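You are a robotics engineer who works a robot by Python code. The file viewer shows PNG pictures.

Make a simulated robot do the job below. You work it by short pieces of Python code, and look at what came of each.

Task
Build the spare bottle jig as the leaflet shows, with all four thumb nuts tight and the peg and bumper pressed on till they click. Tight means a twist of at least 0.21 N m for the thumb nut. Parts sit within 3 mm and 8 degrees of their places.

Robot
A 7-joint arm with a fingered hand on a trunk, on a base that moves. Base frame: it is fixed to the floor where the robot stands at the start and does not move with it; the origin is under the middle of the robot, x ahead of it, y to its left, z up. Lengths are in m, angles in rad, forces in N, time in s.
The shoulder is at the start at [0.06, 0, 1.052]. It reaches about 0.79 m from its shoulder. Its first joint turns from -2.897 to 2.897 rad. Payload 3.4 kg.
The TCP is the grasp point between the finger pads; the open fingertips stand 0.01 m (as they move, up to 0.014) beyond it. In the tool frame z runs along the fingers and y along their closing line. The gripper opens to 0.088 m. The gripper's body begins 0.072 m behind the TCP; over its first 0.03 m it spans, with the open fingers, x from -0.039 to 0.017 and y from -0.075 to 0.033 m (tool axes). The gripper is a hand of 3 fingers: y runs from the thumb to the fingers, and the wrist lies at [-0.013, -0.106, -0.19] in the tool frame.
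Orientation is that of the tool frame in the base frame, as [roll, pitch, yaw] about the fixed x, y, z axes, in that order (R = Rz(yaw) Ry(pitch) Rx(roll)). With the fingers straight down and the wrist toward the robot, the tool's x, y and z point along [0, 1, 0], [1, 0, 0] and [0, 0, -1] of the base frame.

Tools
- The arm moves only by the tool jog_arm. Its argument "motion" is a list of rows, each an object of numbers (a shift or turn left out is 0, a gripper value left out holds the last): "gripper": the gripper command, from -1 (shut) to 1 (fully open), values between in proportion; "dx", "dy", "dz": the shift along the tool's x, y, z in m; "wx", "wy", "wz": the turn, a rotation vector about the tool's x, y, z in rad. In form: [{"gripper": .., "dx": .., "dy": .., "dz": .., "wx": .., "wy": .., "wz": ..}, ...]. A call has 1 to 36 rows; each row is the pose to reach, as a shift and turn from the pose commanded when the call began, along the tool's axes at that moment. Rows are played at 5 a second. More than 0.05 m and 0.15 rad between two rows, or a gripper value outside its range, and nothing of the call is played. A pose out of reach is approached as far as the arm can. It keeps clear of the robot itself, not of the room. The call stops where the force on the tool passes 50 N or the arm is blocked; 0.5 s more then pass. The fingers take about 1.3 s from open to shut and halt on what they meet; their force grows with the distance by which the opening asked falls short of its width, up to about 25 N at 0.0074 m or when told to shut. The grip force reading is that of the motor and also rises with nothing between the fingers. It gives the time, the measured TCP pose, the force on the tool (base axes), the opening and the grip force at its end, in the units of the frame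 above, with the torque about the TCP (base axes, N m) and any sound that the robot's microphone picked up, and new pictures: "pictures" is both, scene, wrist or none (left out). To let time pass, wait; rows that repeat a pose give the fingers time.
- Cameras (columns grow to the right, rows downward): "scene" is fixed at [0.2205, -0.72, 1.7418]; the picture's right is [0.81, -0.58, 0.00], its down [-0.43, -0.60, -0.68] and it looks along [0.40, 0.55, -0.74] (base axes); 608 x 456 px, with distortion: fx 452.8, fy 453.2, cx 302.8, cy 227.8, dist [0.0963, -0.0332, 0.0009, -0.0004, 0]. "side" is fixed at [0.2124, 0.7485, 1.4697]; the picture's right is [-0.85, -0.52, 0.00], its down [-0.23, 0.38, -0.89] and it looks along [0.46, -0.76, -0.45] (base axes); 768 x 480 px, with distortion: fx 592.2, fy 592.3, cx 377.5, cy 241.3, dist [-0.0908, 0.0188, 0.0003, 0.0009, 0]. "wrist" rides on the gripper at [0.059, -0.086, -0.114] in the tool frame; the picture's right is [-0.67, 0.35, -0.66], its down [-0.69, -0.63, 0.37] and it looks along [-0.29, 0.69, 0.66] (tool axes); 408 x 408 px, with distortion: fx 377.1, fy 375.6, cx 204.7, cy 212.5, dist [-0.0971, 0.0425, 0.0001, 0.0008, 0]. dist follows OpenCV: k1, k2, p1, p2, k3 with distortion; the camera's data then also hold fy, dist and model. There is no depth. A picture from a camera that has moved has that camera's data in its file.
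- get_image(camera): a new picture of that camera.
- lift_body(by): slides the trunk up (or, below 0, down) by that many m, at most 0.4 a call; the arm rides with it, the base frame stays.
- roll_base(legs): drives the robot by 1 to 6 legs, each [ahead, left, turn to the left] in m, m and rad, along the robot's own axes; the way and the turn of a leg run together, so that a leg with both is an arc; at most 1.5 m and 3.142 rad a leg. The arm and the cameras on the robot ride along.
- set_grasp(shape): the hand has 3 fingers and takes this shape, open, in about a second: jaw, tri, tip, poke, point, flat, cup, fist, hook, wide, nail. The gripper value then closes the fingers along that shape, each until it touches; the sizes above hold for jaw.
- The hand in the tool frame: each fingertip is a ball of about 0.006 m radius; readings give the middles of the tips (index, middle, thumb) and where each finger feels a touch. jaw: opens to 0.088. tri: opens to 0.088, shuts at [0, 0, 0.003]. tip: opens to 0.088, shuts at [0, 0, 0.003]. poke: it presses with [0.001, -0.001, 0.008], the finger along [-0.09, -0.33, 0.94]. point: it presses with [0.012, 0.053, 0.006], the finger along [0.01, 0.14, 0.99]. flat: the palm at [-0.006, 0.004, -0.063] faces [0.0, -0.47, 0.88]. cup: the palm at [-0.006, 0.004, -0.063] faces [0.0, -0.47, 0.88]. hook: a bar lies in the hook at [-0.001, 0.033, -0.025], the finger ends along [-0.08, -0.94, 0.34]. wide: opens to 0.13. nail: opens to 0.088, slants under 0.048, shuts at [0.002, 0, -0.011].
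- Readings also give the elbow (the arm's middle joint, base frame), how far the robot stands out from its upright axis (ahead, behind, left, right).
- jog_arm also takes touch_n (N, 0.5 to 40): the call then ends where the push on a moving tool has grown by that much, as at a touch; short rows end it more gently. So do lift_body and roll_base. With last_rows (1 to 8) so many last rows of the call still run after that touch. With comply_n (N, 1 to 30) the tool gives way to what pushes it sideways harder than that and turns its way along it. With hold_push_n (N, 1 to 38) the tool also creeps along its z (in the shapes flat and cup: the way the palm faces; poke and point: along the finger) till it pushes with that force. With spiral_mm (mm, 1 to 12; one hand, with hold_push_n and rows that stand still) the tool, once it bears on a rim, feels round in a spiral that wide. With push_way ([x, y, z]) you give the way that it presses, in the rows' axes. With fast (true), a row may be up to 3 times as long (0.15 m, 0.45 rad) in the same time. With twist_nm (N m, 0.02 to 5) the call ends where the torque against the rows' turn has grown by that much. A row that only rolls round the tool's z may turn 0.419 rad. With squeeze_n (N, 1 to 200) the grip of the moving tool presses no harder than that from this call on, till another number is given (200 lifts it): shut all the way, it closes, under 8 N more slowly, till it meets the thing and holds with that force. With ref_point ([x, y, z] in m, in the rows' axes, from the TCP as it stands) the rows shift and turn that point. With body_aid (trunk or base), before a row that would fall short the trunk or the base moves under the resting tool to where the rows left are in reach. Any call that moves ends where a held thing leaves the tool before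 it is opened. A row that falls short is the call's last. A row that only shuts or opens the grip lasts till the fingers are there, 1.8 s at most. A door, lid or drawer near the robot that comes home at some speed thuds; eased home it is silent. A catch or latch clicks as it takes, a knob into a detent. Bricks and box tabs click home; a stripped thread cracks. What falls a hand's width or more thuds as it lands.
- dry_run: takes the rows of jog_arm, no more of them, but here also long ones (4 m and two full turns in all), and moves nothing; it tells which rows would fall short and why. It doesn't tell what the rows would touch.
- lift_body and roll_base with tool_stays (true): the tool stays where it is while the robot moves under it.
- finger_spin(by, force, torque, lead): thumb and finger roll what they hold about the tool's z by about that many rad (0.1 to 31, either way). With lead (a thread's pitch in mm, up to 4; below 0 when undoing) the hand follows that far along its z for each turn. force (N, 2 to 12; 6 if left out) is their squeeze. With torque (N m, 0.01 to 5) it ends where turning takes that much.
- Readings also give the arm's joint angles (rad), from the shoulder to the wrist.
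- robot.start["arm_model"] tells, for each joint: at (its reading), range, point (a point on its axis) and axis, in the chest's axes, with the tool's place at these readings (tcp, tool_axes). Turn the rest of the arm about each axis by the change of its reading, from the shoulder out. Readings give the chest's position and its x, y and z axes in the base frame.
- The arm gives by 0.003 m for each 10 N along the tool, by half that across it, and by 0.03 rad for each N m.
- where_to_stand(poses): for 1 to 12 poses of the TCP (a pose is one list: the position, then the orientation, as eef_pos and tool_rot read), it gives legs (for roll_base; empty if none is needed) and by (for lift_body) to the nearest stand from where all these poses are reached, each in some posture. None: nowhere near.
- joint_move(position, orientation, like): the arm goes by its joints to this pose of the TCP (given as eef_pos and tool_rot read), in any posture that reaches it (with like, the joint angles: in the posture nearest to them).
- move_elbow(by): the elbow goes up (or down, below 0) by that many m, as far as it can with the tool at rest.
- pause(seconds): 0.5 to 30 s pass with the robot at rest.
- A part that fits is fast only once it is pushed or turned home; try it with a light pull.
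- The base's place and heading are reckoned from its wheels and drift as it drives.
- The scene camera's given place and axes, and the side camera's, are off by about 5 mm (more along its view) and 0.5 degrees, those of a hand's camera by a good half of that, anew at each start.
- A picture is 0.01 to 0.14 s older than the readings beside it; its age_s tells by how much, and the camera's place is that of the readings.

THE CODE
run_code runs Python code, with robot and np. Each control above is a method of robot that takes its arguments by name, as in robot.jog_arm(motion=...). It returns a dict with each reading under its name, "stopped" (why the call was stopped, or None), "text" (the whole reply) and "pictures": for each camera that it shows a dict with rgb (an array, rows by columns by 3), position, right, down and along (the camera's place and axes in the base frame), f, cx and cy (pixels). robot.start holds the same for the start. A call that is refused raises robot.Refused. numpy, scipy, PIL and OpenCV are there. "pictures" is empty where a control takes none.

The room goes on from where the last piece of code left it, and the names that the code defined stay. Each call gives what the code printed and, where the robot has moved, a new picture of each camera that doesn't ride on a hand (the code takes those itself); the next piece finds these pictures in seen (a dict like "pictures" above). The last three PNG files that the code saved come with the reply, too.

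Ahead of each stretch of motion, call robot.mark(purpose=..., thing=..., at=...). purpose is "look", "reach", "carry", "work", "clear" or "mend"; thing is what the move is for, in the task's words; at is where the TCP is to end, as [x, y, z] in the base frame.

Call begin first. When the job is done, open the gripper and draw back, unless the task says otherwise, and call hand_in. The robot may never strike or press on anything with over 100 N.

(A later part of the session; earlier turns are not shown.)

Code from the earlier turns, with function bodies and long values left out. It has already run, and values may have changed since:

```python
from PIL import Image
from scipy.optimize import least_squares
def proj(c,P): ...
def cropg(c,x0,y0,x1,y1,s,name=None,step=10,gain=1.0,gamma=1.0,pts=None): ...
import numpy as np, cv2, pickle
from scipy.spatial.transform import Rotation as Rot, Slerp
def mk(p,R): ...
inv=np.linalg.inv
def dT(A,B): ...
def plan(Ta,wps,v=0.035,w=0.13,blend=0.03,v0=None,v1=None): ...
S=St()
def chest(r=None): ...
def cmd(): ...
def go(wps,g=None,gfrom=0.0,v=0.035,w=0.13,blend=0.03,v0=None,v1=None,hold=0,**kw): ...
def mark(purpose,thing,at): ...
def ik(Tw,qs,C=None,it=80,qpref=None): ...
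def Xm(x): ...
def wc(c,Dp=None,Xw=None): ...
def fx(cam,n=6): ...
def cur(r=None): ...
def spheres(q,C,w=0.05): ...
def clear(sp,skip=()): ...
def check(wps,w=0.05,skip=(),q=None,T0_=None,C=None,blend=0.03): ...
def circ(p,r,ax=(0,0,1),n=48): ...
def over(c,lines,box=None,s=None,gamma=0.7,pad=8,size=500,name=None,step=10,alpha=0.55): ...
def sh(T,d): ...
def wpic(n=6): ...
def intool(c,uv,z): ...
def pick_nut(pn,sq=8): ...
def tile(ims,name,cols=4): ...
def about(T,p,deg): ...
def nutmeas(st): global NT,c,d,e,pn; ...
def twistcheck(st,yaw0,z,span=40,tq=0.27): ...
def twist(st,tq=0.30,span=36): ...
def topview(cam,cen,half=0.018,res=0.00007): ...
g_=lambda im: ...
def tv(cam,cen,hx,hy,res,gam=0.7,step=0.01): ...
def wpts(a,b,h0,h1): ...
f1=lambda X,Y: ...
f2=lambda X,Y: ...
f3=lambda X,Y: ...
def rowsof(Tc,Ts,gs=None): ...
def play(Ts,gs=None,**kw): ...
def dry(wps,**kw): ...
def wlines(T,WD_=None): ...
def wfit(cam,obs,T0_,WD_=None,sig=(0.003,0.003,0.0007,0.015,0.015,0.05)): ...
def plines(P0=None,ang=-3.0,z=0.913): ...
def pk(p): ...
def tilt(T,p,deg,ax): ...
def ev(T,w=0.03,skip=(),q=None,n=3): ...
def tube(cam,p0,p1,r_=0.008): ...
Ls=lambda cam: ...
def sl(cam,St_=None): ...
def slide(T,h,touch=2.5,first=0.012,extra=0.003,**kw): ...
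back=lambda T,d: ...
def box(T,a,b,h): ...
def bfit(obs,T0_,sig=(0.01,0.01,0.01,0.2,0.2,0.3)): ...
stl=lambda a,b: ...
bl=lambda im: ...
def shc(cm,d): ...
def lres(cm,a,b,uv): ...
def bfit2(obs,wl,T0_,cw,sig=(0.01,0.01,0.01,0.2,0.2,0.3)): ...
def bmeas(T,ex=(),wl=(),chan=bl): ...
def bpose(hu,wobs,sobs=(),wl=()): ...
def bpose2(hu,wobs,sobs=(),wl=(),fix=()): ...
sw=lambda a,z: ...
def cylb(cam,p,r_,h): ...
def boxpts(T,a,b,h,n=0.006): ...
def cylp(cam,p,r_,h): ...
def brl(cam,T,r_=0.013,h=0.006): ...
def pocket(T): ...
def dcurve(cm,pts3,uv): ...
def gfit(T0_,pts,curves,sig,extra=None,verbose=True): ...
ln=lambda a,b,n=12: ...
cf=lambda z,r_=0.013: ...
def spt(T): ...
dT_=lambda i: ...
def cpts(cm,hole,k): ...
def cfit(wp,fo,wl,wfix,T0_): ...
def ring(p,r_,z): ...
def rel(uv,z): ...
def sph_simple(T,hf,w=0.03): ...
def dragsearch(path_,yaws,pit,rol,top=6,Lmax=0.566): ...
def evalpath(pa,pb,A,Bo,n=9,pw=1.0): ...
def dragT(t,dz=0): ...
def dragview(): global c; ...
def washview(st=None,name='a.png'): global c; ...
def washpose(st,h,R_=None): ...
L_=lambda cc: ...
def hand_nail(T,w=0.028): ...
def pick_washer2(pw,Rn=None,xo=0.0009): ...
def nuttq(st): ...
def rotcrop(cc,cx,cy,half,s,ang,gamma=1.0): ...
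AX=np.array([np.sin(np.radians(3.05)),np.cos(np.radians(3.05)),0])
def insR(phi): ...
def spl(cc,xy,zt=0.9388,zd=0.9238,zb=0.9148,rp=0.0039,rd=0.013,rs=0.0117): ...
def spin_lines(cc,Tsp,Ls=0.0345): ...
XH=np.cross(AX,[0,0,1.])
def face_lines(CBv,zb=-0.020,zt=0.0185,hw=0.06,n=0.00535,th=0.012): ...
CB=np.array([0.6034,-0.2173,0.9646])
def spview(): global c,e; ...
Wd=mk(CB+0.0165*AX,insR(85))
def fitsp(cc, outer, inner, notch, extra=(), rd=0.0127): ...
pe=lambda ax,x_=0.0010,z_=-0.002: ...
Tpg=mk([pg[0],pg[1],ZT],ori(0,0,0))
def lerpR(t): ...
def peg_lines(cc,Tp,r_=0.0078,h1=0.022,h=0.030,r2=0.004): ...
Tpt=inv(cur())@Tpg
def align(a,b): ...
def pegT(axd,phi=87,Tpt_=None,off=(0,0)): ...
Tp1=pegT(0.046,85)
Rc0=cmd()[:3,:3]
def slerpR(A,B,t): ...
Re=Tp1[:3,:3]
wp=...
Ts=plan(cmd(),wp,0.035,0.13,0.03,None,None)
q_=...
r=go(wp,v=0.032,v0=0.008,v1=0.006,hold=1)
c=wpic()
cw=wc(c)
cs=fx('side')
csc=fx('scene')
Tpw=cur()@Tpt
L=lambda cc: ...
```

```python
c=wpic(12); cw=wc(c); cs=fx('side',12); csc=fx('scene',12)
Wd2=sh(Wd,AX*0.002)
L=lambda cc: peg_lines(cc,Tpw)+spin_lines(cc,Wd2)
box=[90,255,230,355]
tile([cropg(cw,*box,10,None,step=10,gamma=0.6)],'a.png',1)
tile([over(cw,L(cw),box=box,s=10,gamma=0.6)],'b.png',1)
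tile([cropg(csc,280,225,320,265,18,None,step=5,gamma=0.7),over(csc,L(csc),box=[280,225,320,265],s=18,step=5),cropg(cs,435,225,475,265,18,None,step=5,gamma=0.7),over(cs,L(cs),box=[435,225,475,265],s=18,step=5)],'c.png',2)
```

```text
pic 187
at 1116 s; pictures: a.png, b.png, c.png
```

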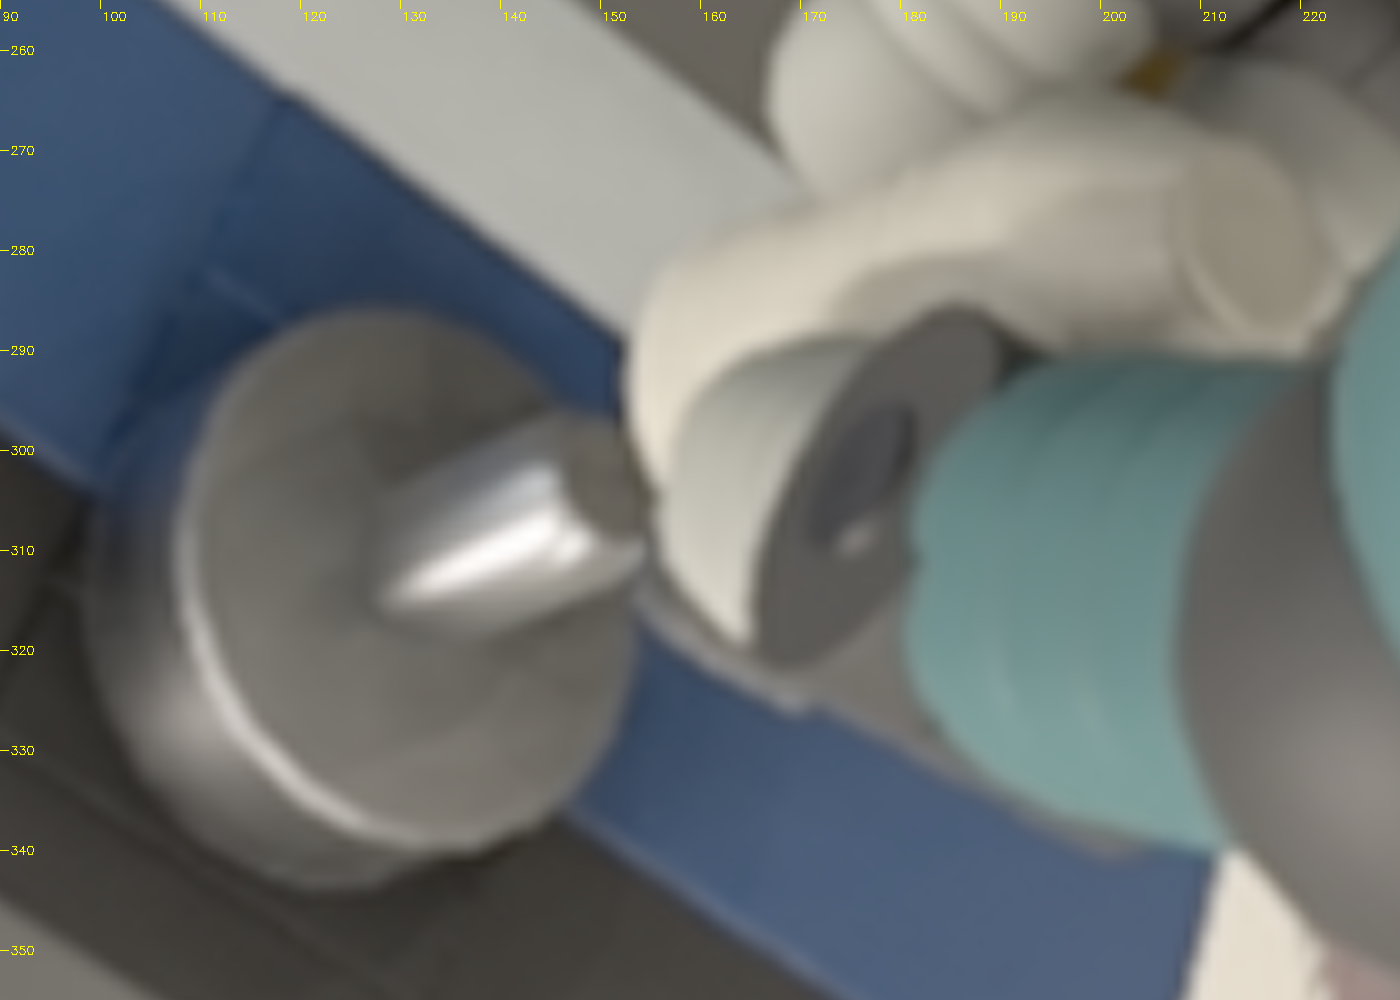

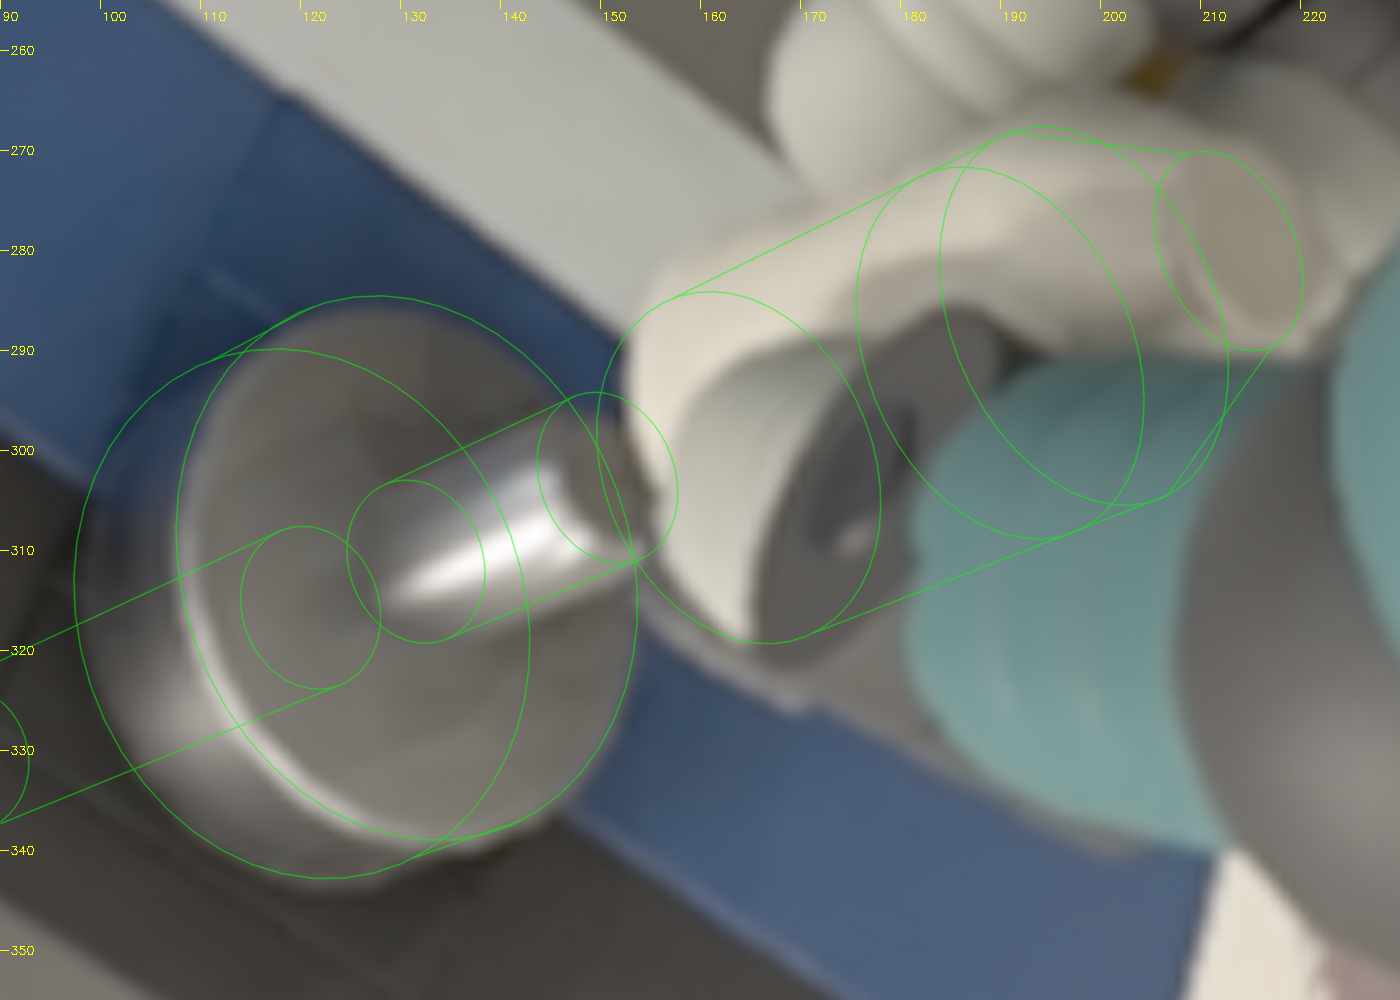

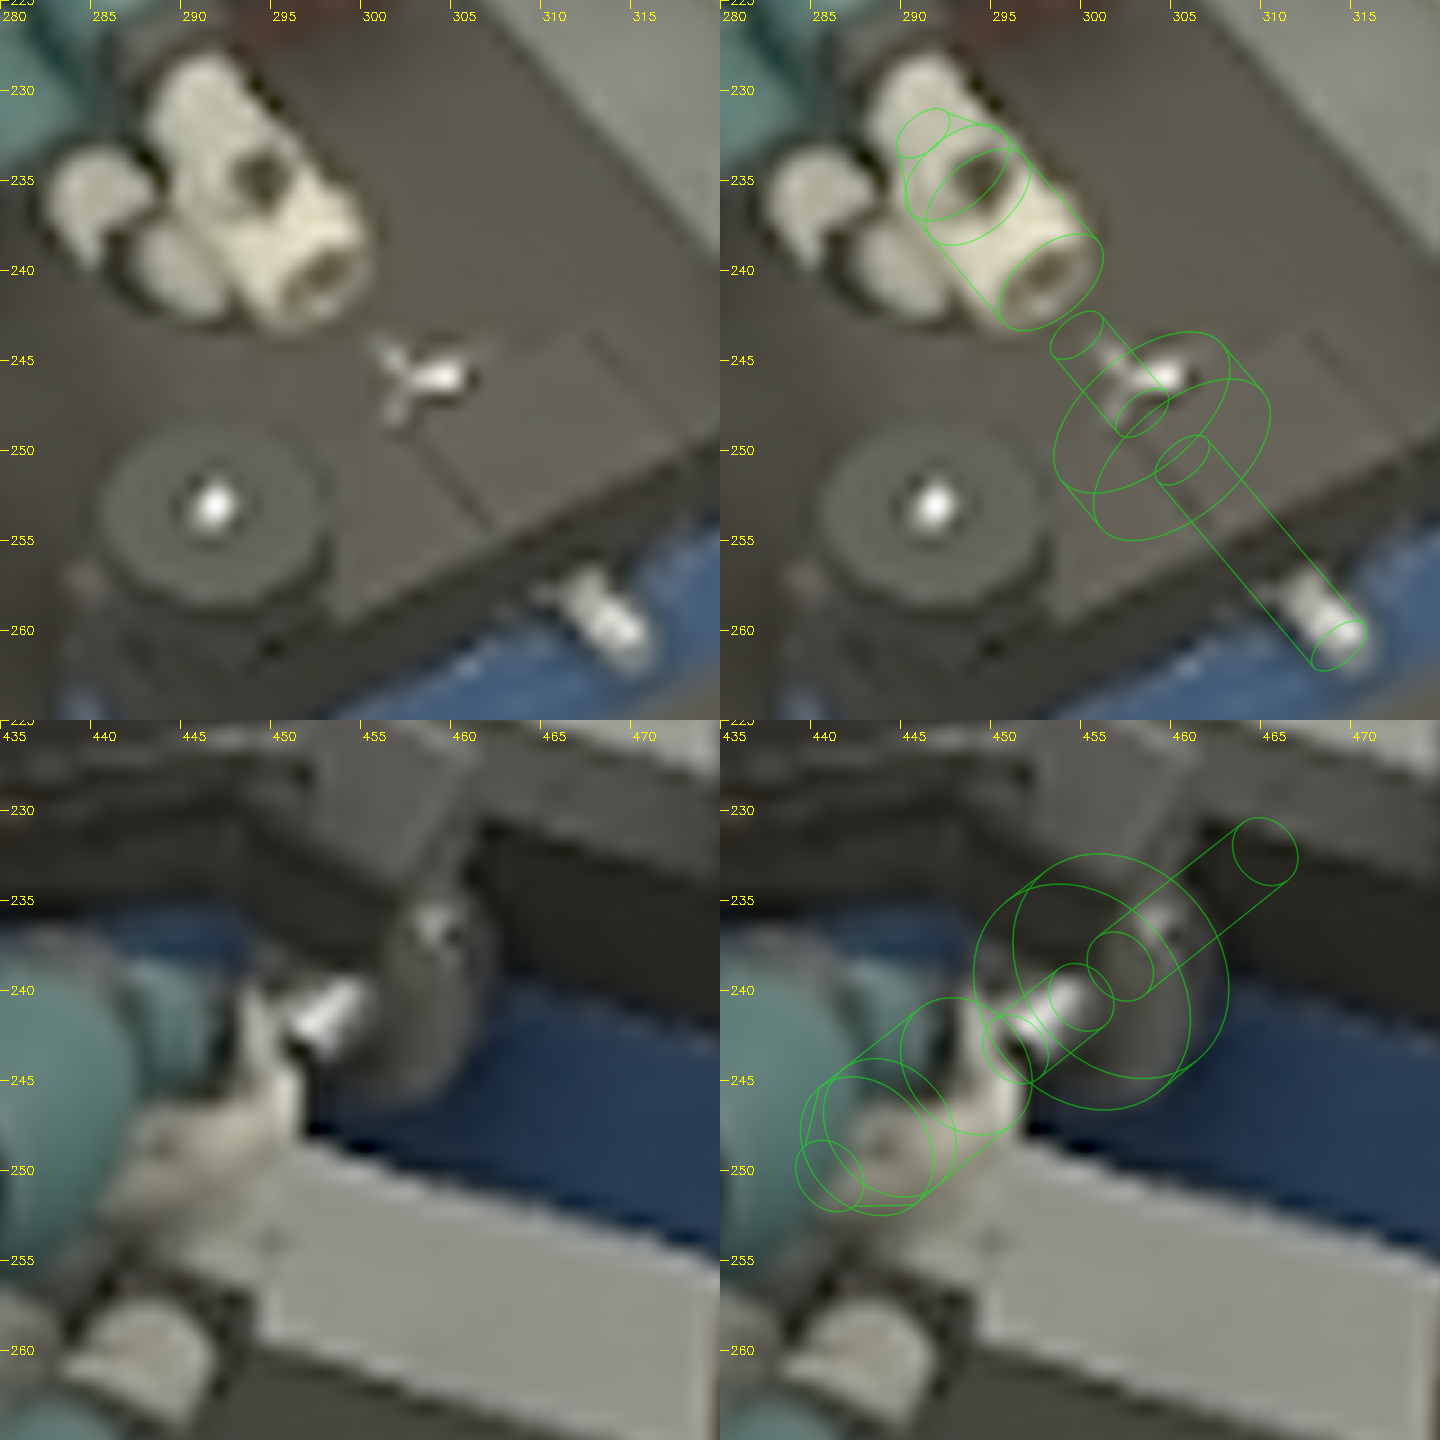

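```python
def silh(cc,p0,p1,r_):
    a=p1-p0; a/=np.linalg.norm(a); n_=np.cross(a,p0-cc['position']); n_/=np.linalg.norm(n_)
    t=np.linspace(0,1,30)[:,None]; return [p0+(p1-p0)*t+s*n_*r_ for s in(1,-1)]
bot=[(152.2,292),(153,286),(155,282.5),(157.5,280.7),(153,298),(155,303)]
side_=[(162,278.5),(168,276),(175,272.7)]
# same features in the picture before the lift (standing peg) tell the model's bias
def fpeg(x,useScene=True):
    T=cur()@Tpt@Xm(x); P=lambda z_:(T@[0,0,-z_,1])[:3]; a=T[:3,2]; r_=[]
    r_+=[dcurve(cw,circ(P(0),0.0078,a,n=96),np.array(u))/0.5 for u in bot]
    sl=silh(cw,P(0),P(0.022),0.0078); r_+=[min([dcurve(cw,l,np.array(u)) for l in sl],key=abs)/0.5 for u in side_]
    r_+=list((proj(cw,P(0.030))[0]-[215.2,279.0])/0.6)
    r_+=list((proj(csc,P(0))[0]-[297.4,240.3])/0.35)
    Tt=Tpt@Xm(x); m=(Tt@[0,0,-0.0157,1])[:3]
    r_+=[(m[0]+0.0015)/0.0007,(m[1]-0.0003)/0.0007, x[2]/0.001, x[3]/0.1,x[4]/0.1,x[5]/0.001]
    return np.array(r_)
s_=least_squares(fpeg,np.zeros(6),x_scale=0.001); print(s_.x.round(4),fpeg(s_.x).round(1))
Tpt2=Tpt@Xm(s_.x); print(Tpt2.round(4)); Tpw2=cur()@Tpt2
for z_ in (0,0.03):
    p_=(Tpw2@[0,0,-z_,1])[:3]-CB; print('x %.4f ax %.4f z %.4f'%(p_@XH,p_@AX,p_[2]))
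# spindle
outer=[(108,308),(110,297),(115,289.5),(127,285.7),(139,290),(145,295.5),(153.3,320),(151,330),(145,336.5),(134,340),(122,335),(112,323)]
def fsp(x):
    T=Wd@Xm(x); P=lambda z_:(T@[0,0,z_,1])[:3]; a=T[:3,2]
    r_=[dcurve(cw,circ(P(-0.0045),0.0127,a,n=96),np.array(u))/0.5 for u in outer]
    r_+=list((proj(cw,P(-0.0195))[0]-[150.6,303.6])/0.7)
    r_+=list((proj(csc,P(0.039))[0]-[314.7,260.8])/0.6)
    return np.r_[r_,x[0]/0.001,x[1]/0.001,x[2]/0.003,x[3:5]/0.02,x[5]/0.001]
s2=least_squares(fsp,np.zeros(6),x_scale=0.001); print(s2.x.round(4),fsp(s2.x).round(1)); Wd3=Wd@Xm(s2.x)
for z_ in (-0.0195,-0.0045,0.039):
    p_=(Wd3@[0,0,z_,1])[:3]-CB; print('x %.4f ax %.4f z %.4f'%(p_@XH,p_@AX,p_[2]))
L=lambda cc: peg_lines(cc,Tpw2)+spin_lines(cc,Wd3)
tile([over(cw,L(cw),box=box,s=6,gamma=0.6),over(csc,L(csc),box=[280,225,320,265],s=15,step=5)],'b.png',2)
```

```text
[ 0.0011  0.0016 -0.0023 -0.0842  0.0179 -0.    ] [ 0.1  1.1  0.9 -0.3 -0.6 -1.1 -0.7 -0.5  0.4  0.  -0.2  0.3  1.2  0.1  1.  -2.3 -0.8  0.2 -0. ]
[[ 0.9995 -0.0243  0.0213 -0.0011]
 [ 0.0245  0.9996 -0.0106  0.0008]
 [-0.0211  0.0111  0.9997  0.0163]
 [ 0.      0.      0.      1.    ]]
x 0.0006 ax 0.0485 z -0.0007
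x 0.0007 ax 0.0784 z 0.0018
[-0.0001 -0.0008 -0.0026  0.0156 -0.0129 -0.    ] [ 0.1  1.2  2.4  0.9 -0.6 -1.   0.1  1.7  1.3  1.2 -1.  -1.4  0.3 -0.8 -0.5 -1.1 -0.1 -0.8 -0.9  0.8 -0.6 -0. ]
x -0.0002 ax 0.0386 z 0.0005
x -0.0000 ax 0.0236 z 0.0008
x 0.0005 ax -0.0199 z 0.0015
at 1116 s; pictures: b.png
```

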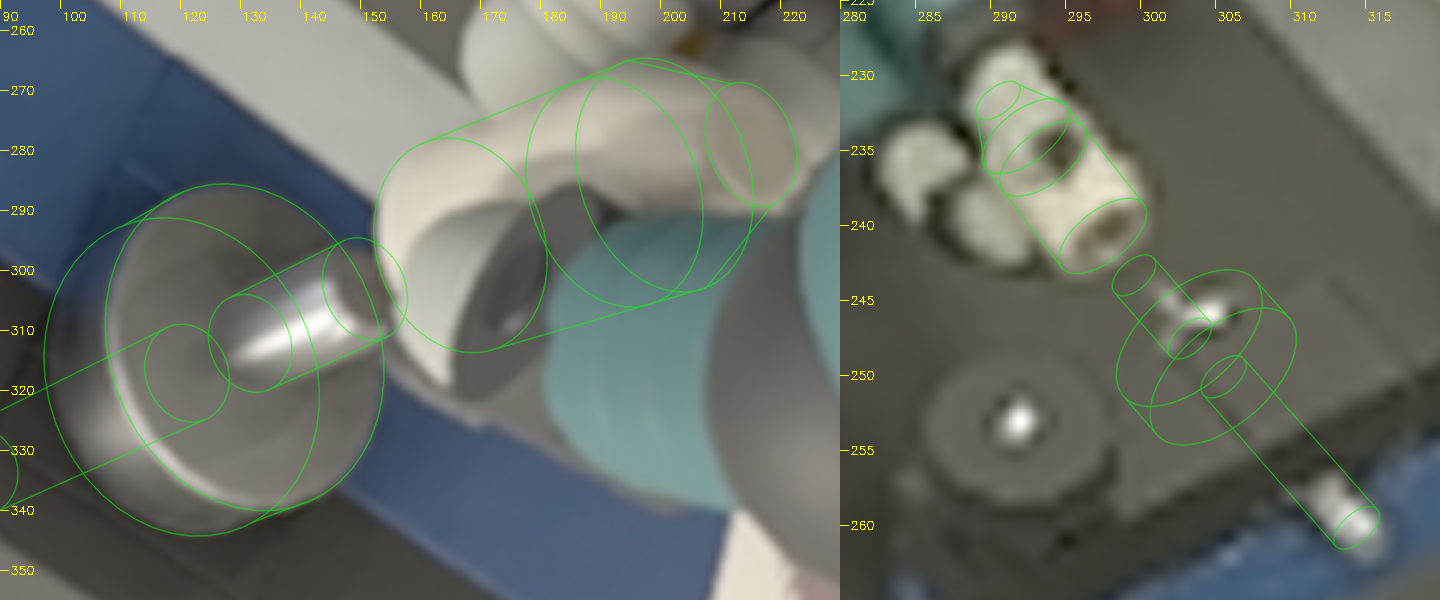

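```python
Tpt=Tpt2.copy()
Tw=pegT(0.0416,85,off=(0.0000,0.0005))
Tn=Tw@inv(cur())@cmd()
print(ev(Tn,w=0.008,n=3)); print((Tn[:3,3]-cmd()[:3,3]).round(4), dT(Tn,cmd()))
mark('carry','peg',Tn)
r=go([Tn],v=0.003,w=0.03,blend=0.001,hold=1)
print(r['fingertips'],r.get('touch'))
c=wpic(12); cw=wc(c); cs=fx('side',12); csc=fx('scene',12)
Tpw=cur()@Tpt
for z_ in (0,0.03):
    p_=(Tpw@[0,0,-z_,1])[:3]-CB; print('x %.4f ax %.4f z %.4f'%(p_@XH,p_@AX,p_[2]))
L=lambda cc: peg_lines(cc,Tpw)+spin_lines(cc,Wd3)
box=[100,250,230,350]
tile([cropg(cw,*box,6,None,step=10,gamma=0.6),over(cw,L(cw),box=box,s=6,gamma=0.6),over(csc,L(csc),box=[280,225,320,265],s=15,step=5),over(cs,L(cs),box=[435,225,475,265],s=15,step=5)],'b.png',2)
```

```text
e0.0000 L0.378 q[0.04, 0.44, -0.25, 1.96, -1.18, 0.83, -0.9] [(0.016, 'cradle', 'knuckle'), (0.042, 'spin', 'thumb'), (0.047, 'table', 'finger')]
[-0.001  -0.0069 -0.0001] (np.float64(0.006940063039451629), np.float64(0.08320385373902145))
t1117.8 p [ 0.6037 -0.1594  0.9647] yaw5.0 z [-0.035 -0.999 -0.01 ] F [0.1, -0.4, 0.0] M [-0.01, -0.02, 0.01] w 0.0067 gf 11.4 q [0.04, 0.44, -0.25, 1.96, -1.18, 0.83, -0.9] stop: - {'touch': [[0.0043, 0.0057, 0.0037], [-0.0068, 0.0083, 0.0036], [-0.0001, -0.0061, 0.0022]]}
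   meas-cmd mm [ 0.2  0.3 -0.3] deg 0.11 spread 0.8
[[0.0064, 0.0095, 0.003], [-0.0078, 0.0102, 0.0023], [0.0007, -0.0081, 0.0024]] [[0.0043, 0.0057, 0.0037], [-0.0068, 0.0083, 0.0036], [-0.0001, -0.0061, 0.0022]]
pic 188
x -0.0013 ax 0.0416 z -0.0008
x -0.0012 ax 0.0716 z -0.0007
at 1118 s; pictures: scene, side, b.png
```

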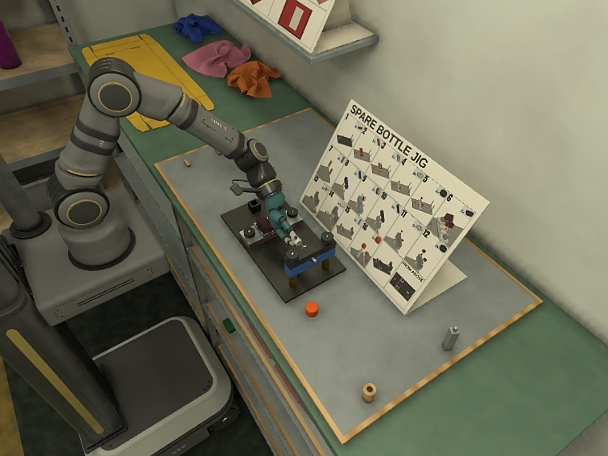

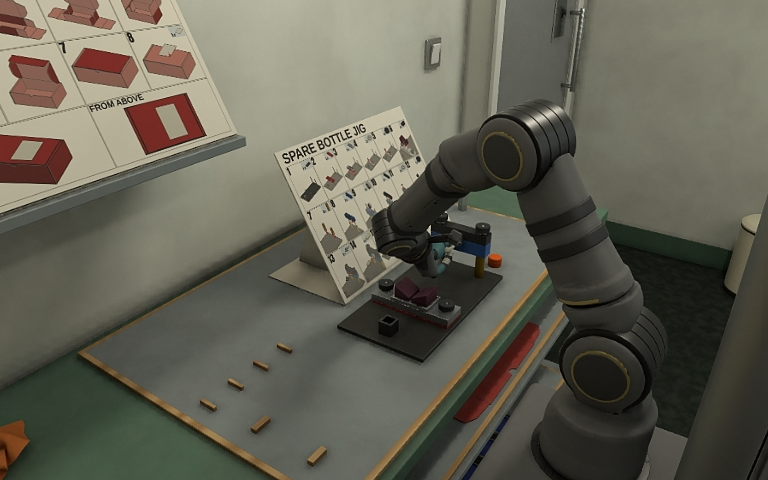

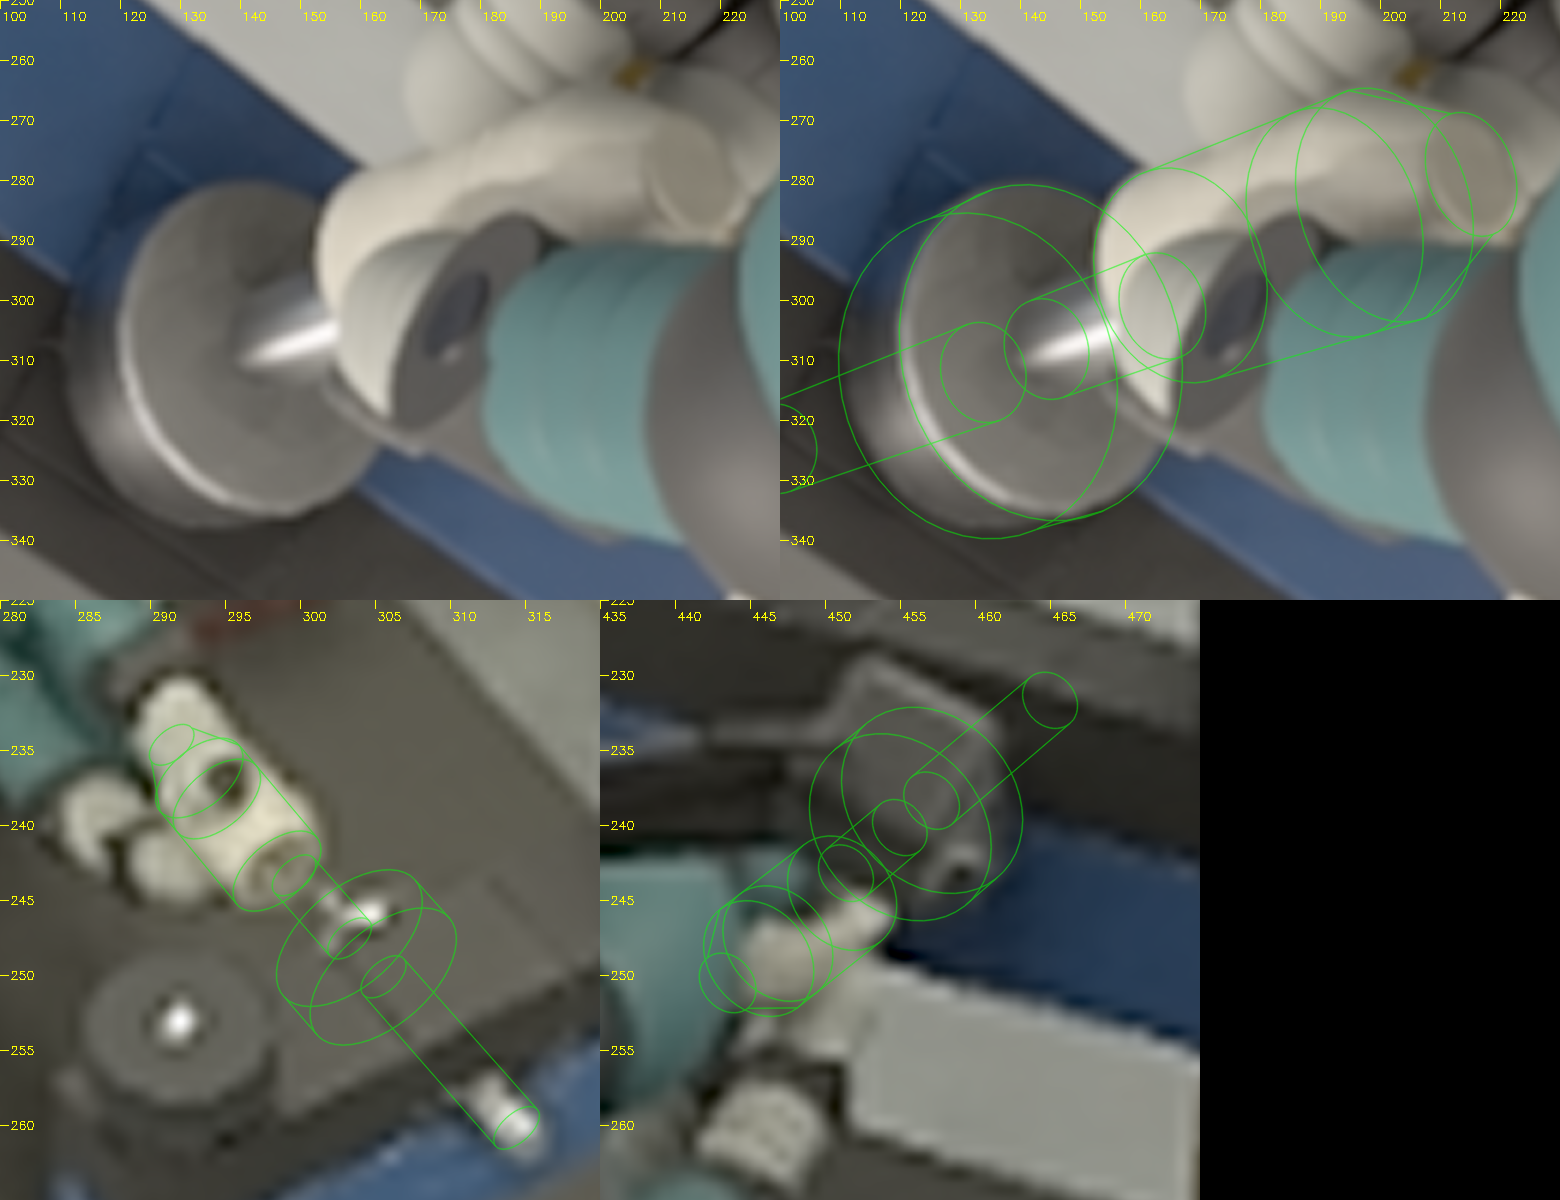

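```python
outer=[(120,305),(121.5,295),(126,286),(133,281),(140,279.8),(147,281.5),(122,316),(128,327),(137,334),(146,336),(155,333),(161,326)]
inner=[(111,311),(113,322),(120,333),(131,338)]
def fsp(x):
    T=Wd@Xm(x); P=lambda z_:(T@[0,0,z_,1])[:3]; a=T[:3,2]
    r_=[dcurve(cw,circ(P(-0.0045),0.0125,a,n=96),np.array(u))/0.5 for u in outer]
    r_+=[dcurve(cw,circ(P(0.0040),0.0125,a,n=96),np.array(u))/0.8 for u in inner]
    r_+=list((proj(csc,P(0.039))[0]-[314.7,260.8])/0.6)
    return np.r_[r_,x[0]/0.0015,x[1]/0.0015,x[2]/0.003,x[3:5]/0.01,x[5]/0.001]
s2=least_squares(fsp,np.zeros(6),x_scale=0.001); print(s2.x.round(4),fsp(s2.x).round(1)); Wd4=Wd@Xm(s2.x)
for z_ in (-0.0195,-0.0045,0.039):
    p_=(Wd4@[0,0,z_,1])[:3]-CB; print('x %.4f ax %.4f z %.4f'%(p_@XH,p_@AX,p_[2]))
pe=(Wd4@[0,0,-0.0195,1])[:3]; pb=Tpw[:3,3]
print(proj(cw,pe),proj(cw,pb+AX*((pe-pb)@AX)))
print(proj(cw,pe+XH*0.001)-proj(cw,pe),proj(cw,pe+[0,0,0.001])-proj(cw,pe),proj(cw,pe+AX*0.001)-proj(cw,pe))
print(proj(csc,pe+XH*0.001)-proj(csc,pe),proj(csc,pe+[0,0,0.001])-proj(csc,pe),proj(csc,pe+AX*0.001)-proj(csc,pe))
print(proj(csc,pb))
tile([cropg(csc,288,232,320,264,25,None,step=2,gamma=0.8)],'b.png',2)
```

```text
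[ 0.0011 -0.0015 -0.0039 -0.0015 -0.0017  0.    ] [-0.5 -0.   1.7  2.   1.5  0.2 -0.8 -0.   0.9  1.9  1.5 -0.3 -1.1 -0.2  1.1  0.8 -2.1 -1.1  0.7 -1.  -1.3 -0.1 -0.2  0. ]
x -0.0012 ax 0.0399 z 0.0014
x -0.0012 ax 0.0249 z 0.0014
x -0.0011 ax -0.0186 z 0.0013
[[163.1672 300.5855]] [[164.7836 296.3698]]
[[1.6844 1.2639]] [[-0.8171  1.9337]] [[ 1.3922 -0.4728]]
[[ 0.3754 -0.1845]] [[-0.0022 -0.2907]] [[-0.2404 -0.2848]]
[[298.4431 243.0475]]
at 1118 s; pictures: b.png
```

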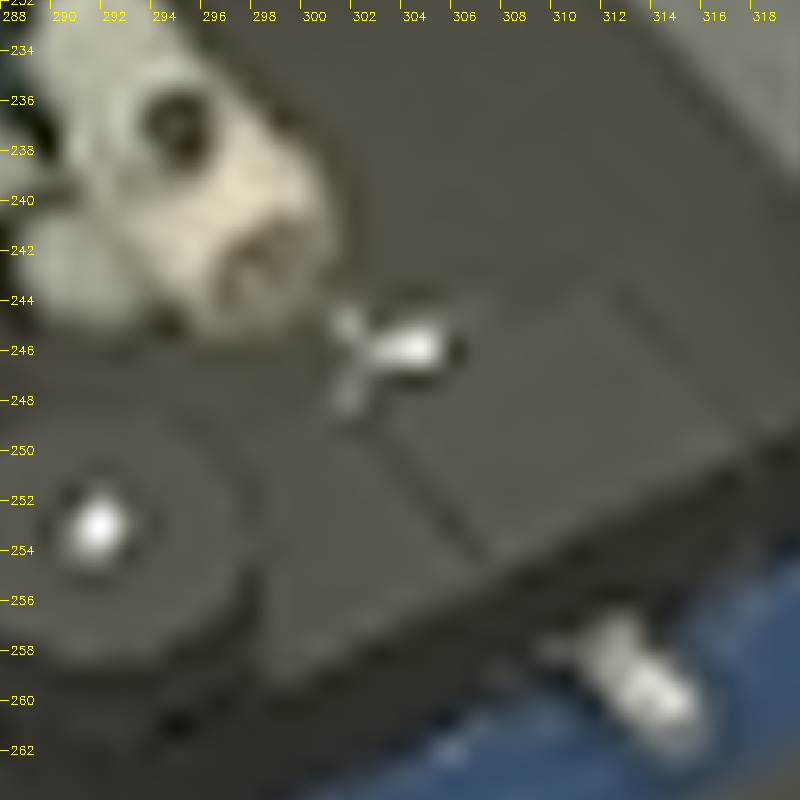

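```python
def st():
    Tp=cur()@Tpt; p_=Tp[:3,3]-CB; F=np.array(S.r.get('mean force',S.r['wrist_force'])); F=S.D[:3,:3]@F
    print('peg bore x %.4f ax %.4f z %.4f'%(p_@XH,p_@AX,p_[2]),'F x %.1f ax %.1f z %.1f'%(F@XH,F@AX,F[2]),S.r['fingertips'],S.r.get('sound'))
T1=sh(cmd(),XH*0.0012+np.array([0,0,0.0009])-AX*0.0008)
Ts=[T1,T1]+[sh(T1,-AX*d) for d in np.arange(0.002,0.0161,0.002)]
mark('work','peg',sh(T1,-AX*0.019))
r=play(Ts,touch_n=3.5); st(); print(r['text'][:300])
c=wpic(8); cw=wc(c); csc=fx('scene',8); Tpw=cur()@Tpt
L=lambda cc: peg_lines(cc,Tpw)+spin_lines(cc,Wd3)
tile([cropg(cw,*box,6,None,step=10,gamma=0.6),over(cw,L(cw),box=box,s=6,gamma=0.6),over(csc,L(csc),box=[280,225,320,265],s=15,step=5)],'b.png',2)
```

```text
t1119.8 p [ 0.6038 -0.1663  0.967 ] yaw4.2 z [-0.035 -0.999 -0.009] F [0.3, 0.7, 0.4] M [-0.03, -0.03, -0.01] w 0.0067 gf 11.9 q [0.06, 0.44, -0.26, 1.95, -1.18, 0.82, -0.92] stop: stopped in row 8: the force on the tool changed by as much as was asked; the commanded pos {'touch': [[0.0042, 0.0063, 0.0031], [-0.0073, 0.0077, 0.0039], [0.0018, -0.0058, 0.0017]]}
   meas-cmd mm [-0.8  0.2  1.1] deg 0.16 spread 0.7
peg bore x -0.0008 ax 0.0347 z 0.0016 F x 0.2 ax 0.7 z 0.4 [[0.0064, 0.0095, 0.003], [-0.0078, 0.0102, 0.0023], [0.0007, -0.0081, 0.0024]] None
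time_s: 1119.8
eef_pos: [0.6044, -0.1776, 0.9672]
tool_rot: [-1.58, 0.085, 3.076]
wrist_force: [0.3, 0.7, 0.4]
wrist_torque: [-0.03, -0.03, -0.01]
grip_width: 0.0067
gripper_force: 11.9
shape: jaw
fingertips: [[0.0064, 0.0095, 0.003], [-0.0078, 0.0102, 0.0023], [0.0007, -0.0081, 0.0024]]
touch: [[0.
pic 189
at 1120 s; pictures: scene, side, b.png
```

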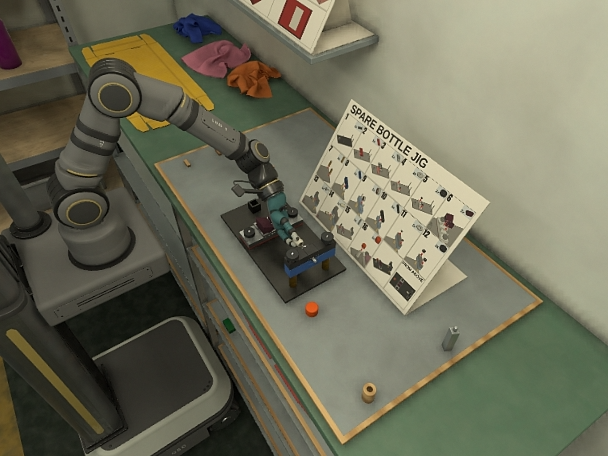

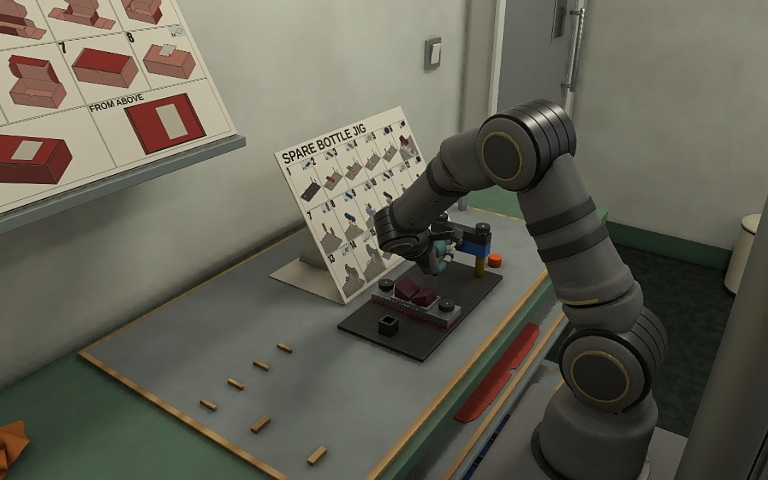

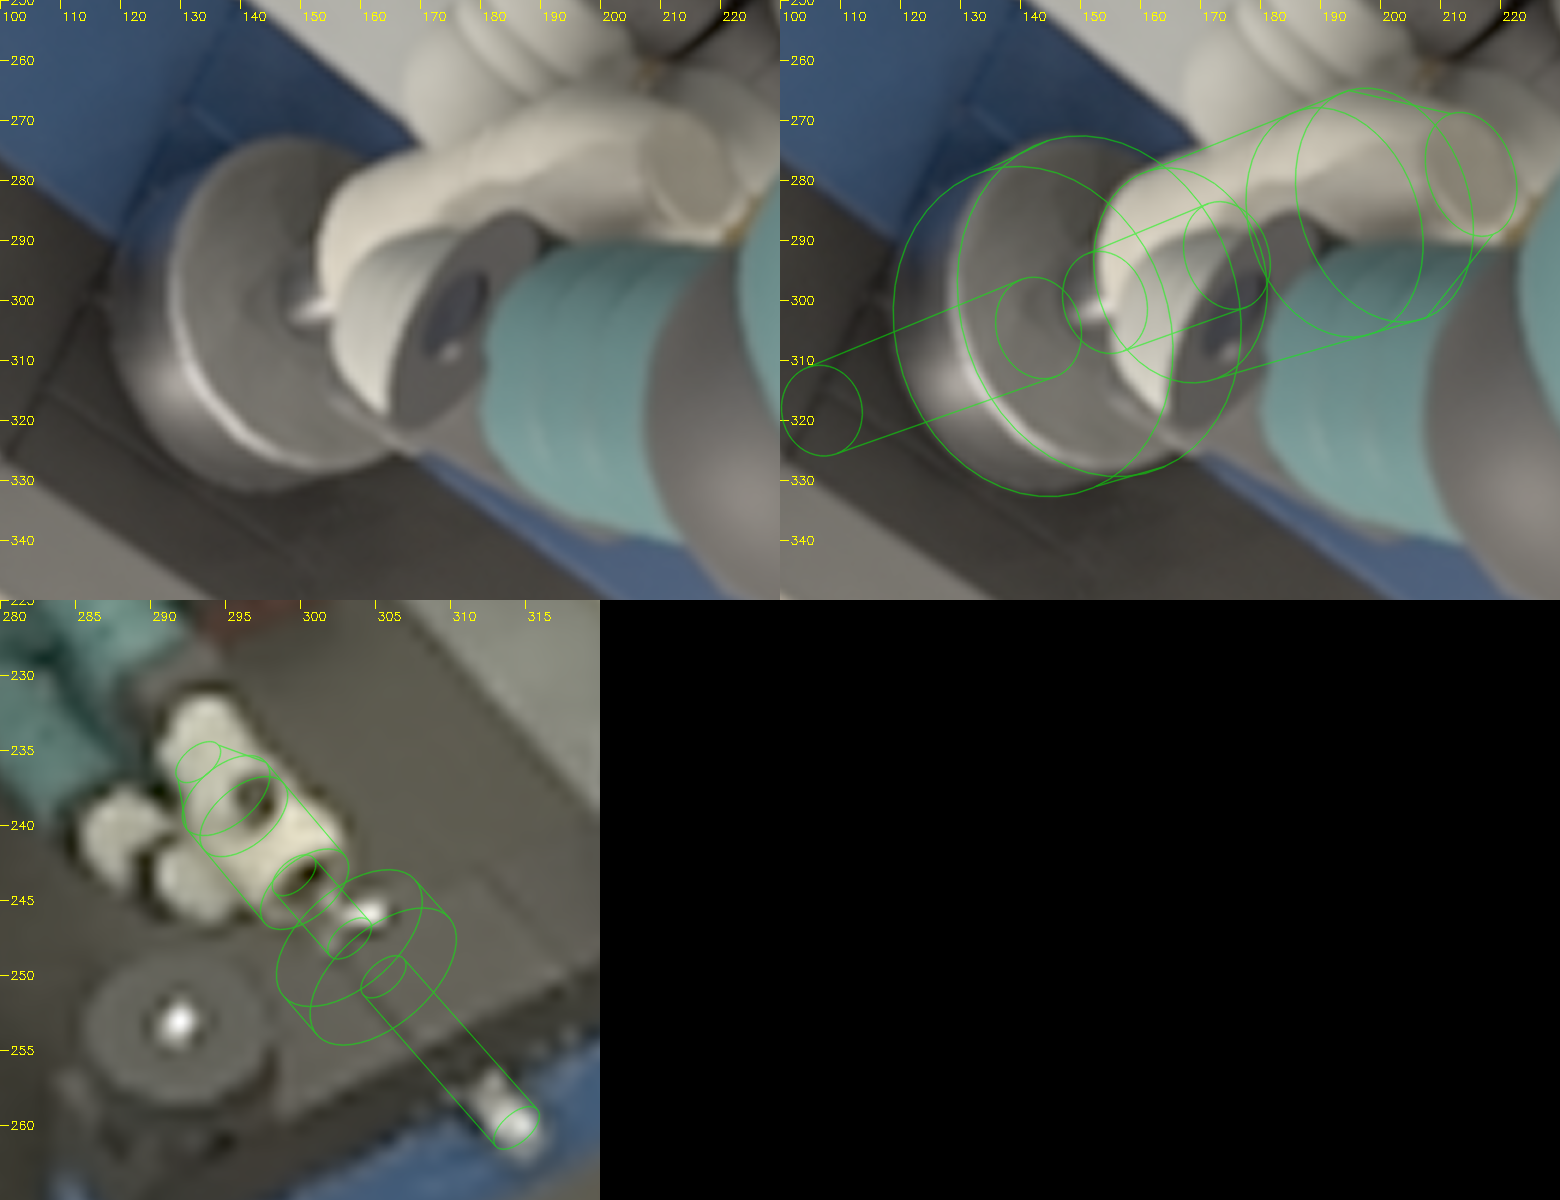

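```python
T1=cmd()
Ts=[sh(T1,-AX*d) for d in np.arange(0.002,0.0161,0.002)]
r=play(Ts,touch_n=10); st(); print(r['stopped']); print([l for l in r['text'].split('\n') if 'sound' in l or 'click' in l])
def view():
    global c,cw,csc,Tpw
    c=wpic(8); cw=wc(c); csc=fx('scene',8); Tpw=cur()@Tpt
    L=lambda cc: peg_lines(cc,Tpw)+spin_lines(cc,Wd3)
    tile([cropg(cw,*box,6,None,step=10,gamma=0.6),over(cw,L(cw),box=box,s=6,gamma=0.6),cropg(csc,280,225,320,265,15,None,step=5,gamma=0.7),over(csc,L(csc),box=[280,225,320,265],s=15,step=5)],'b.png',2)
view()
```

```text
t1121.3 p [ 0.6051 -0.1665  0.9661] yaw4.8 z [-0.034 -0.999 -0.01 ] F [1.1, 3.5, -0.1] M [0.03, -0.02, 0.02] w 0.0067 gf 12.0 q [0.06, 0.45, -0.26, 1.94, -1.18, 0.81, -0.92] stop: stopped in row 5: the force on the tool changed by as much as was asked; the commanded pos {'touch': [[0.0021, 0.0077, 0.0027], [-0.0065, 0.0078, 0.0057], [0.0011, -0.0062, 0.0017]]}
   meas-cmd mm [ 0.9  1.9 -0.3] deg 0.10 spread 0.8
peg bore x 0.0005 ax 0.0346 z 0.0006 F x 0.8 ax 3.6 z -0.1 [[0.0051, 0.0103, 0.003], [-0.0078, 0.0102, 0.0023], [0.0007, -0.0081, 0.0024]] None
stopped in row 5: the force on the tool changed by as much as was asked; the commanded pose now lies on the row's line, as far along as the tool got
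[]
pic 190
at 1121 s; pictures: scene, side, b.png
```

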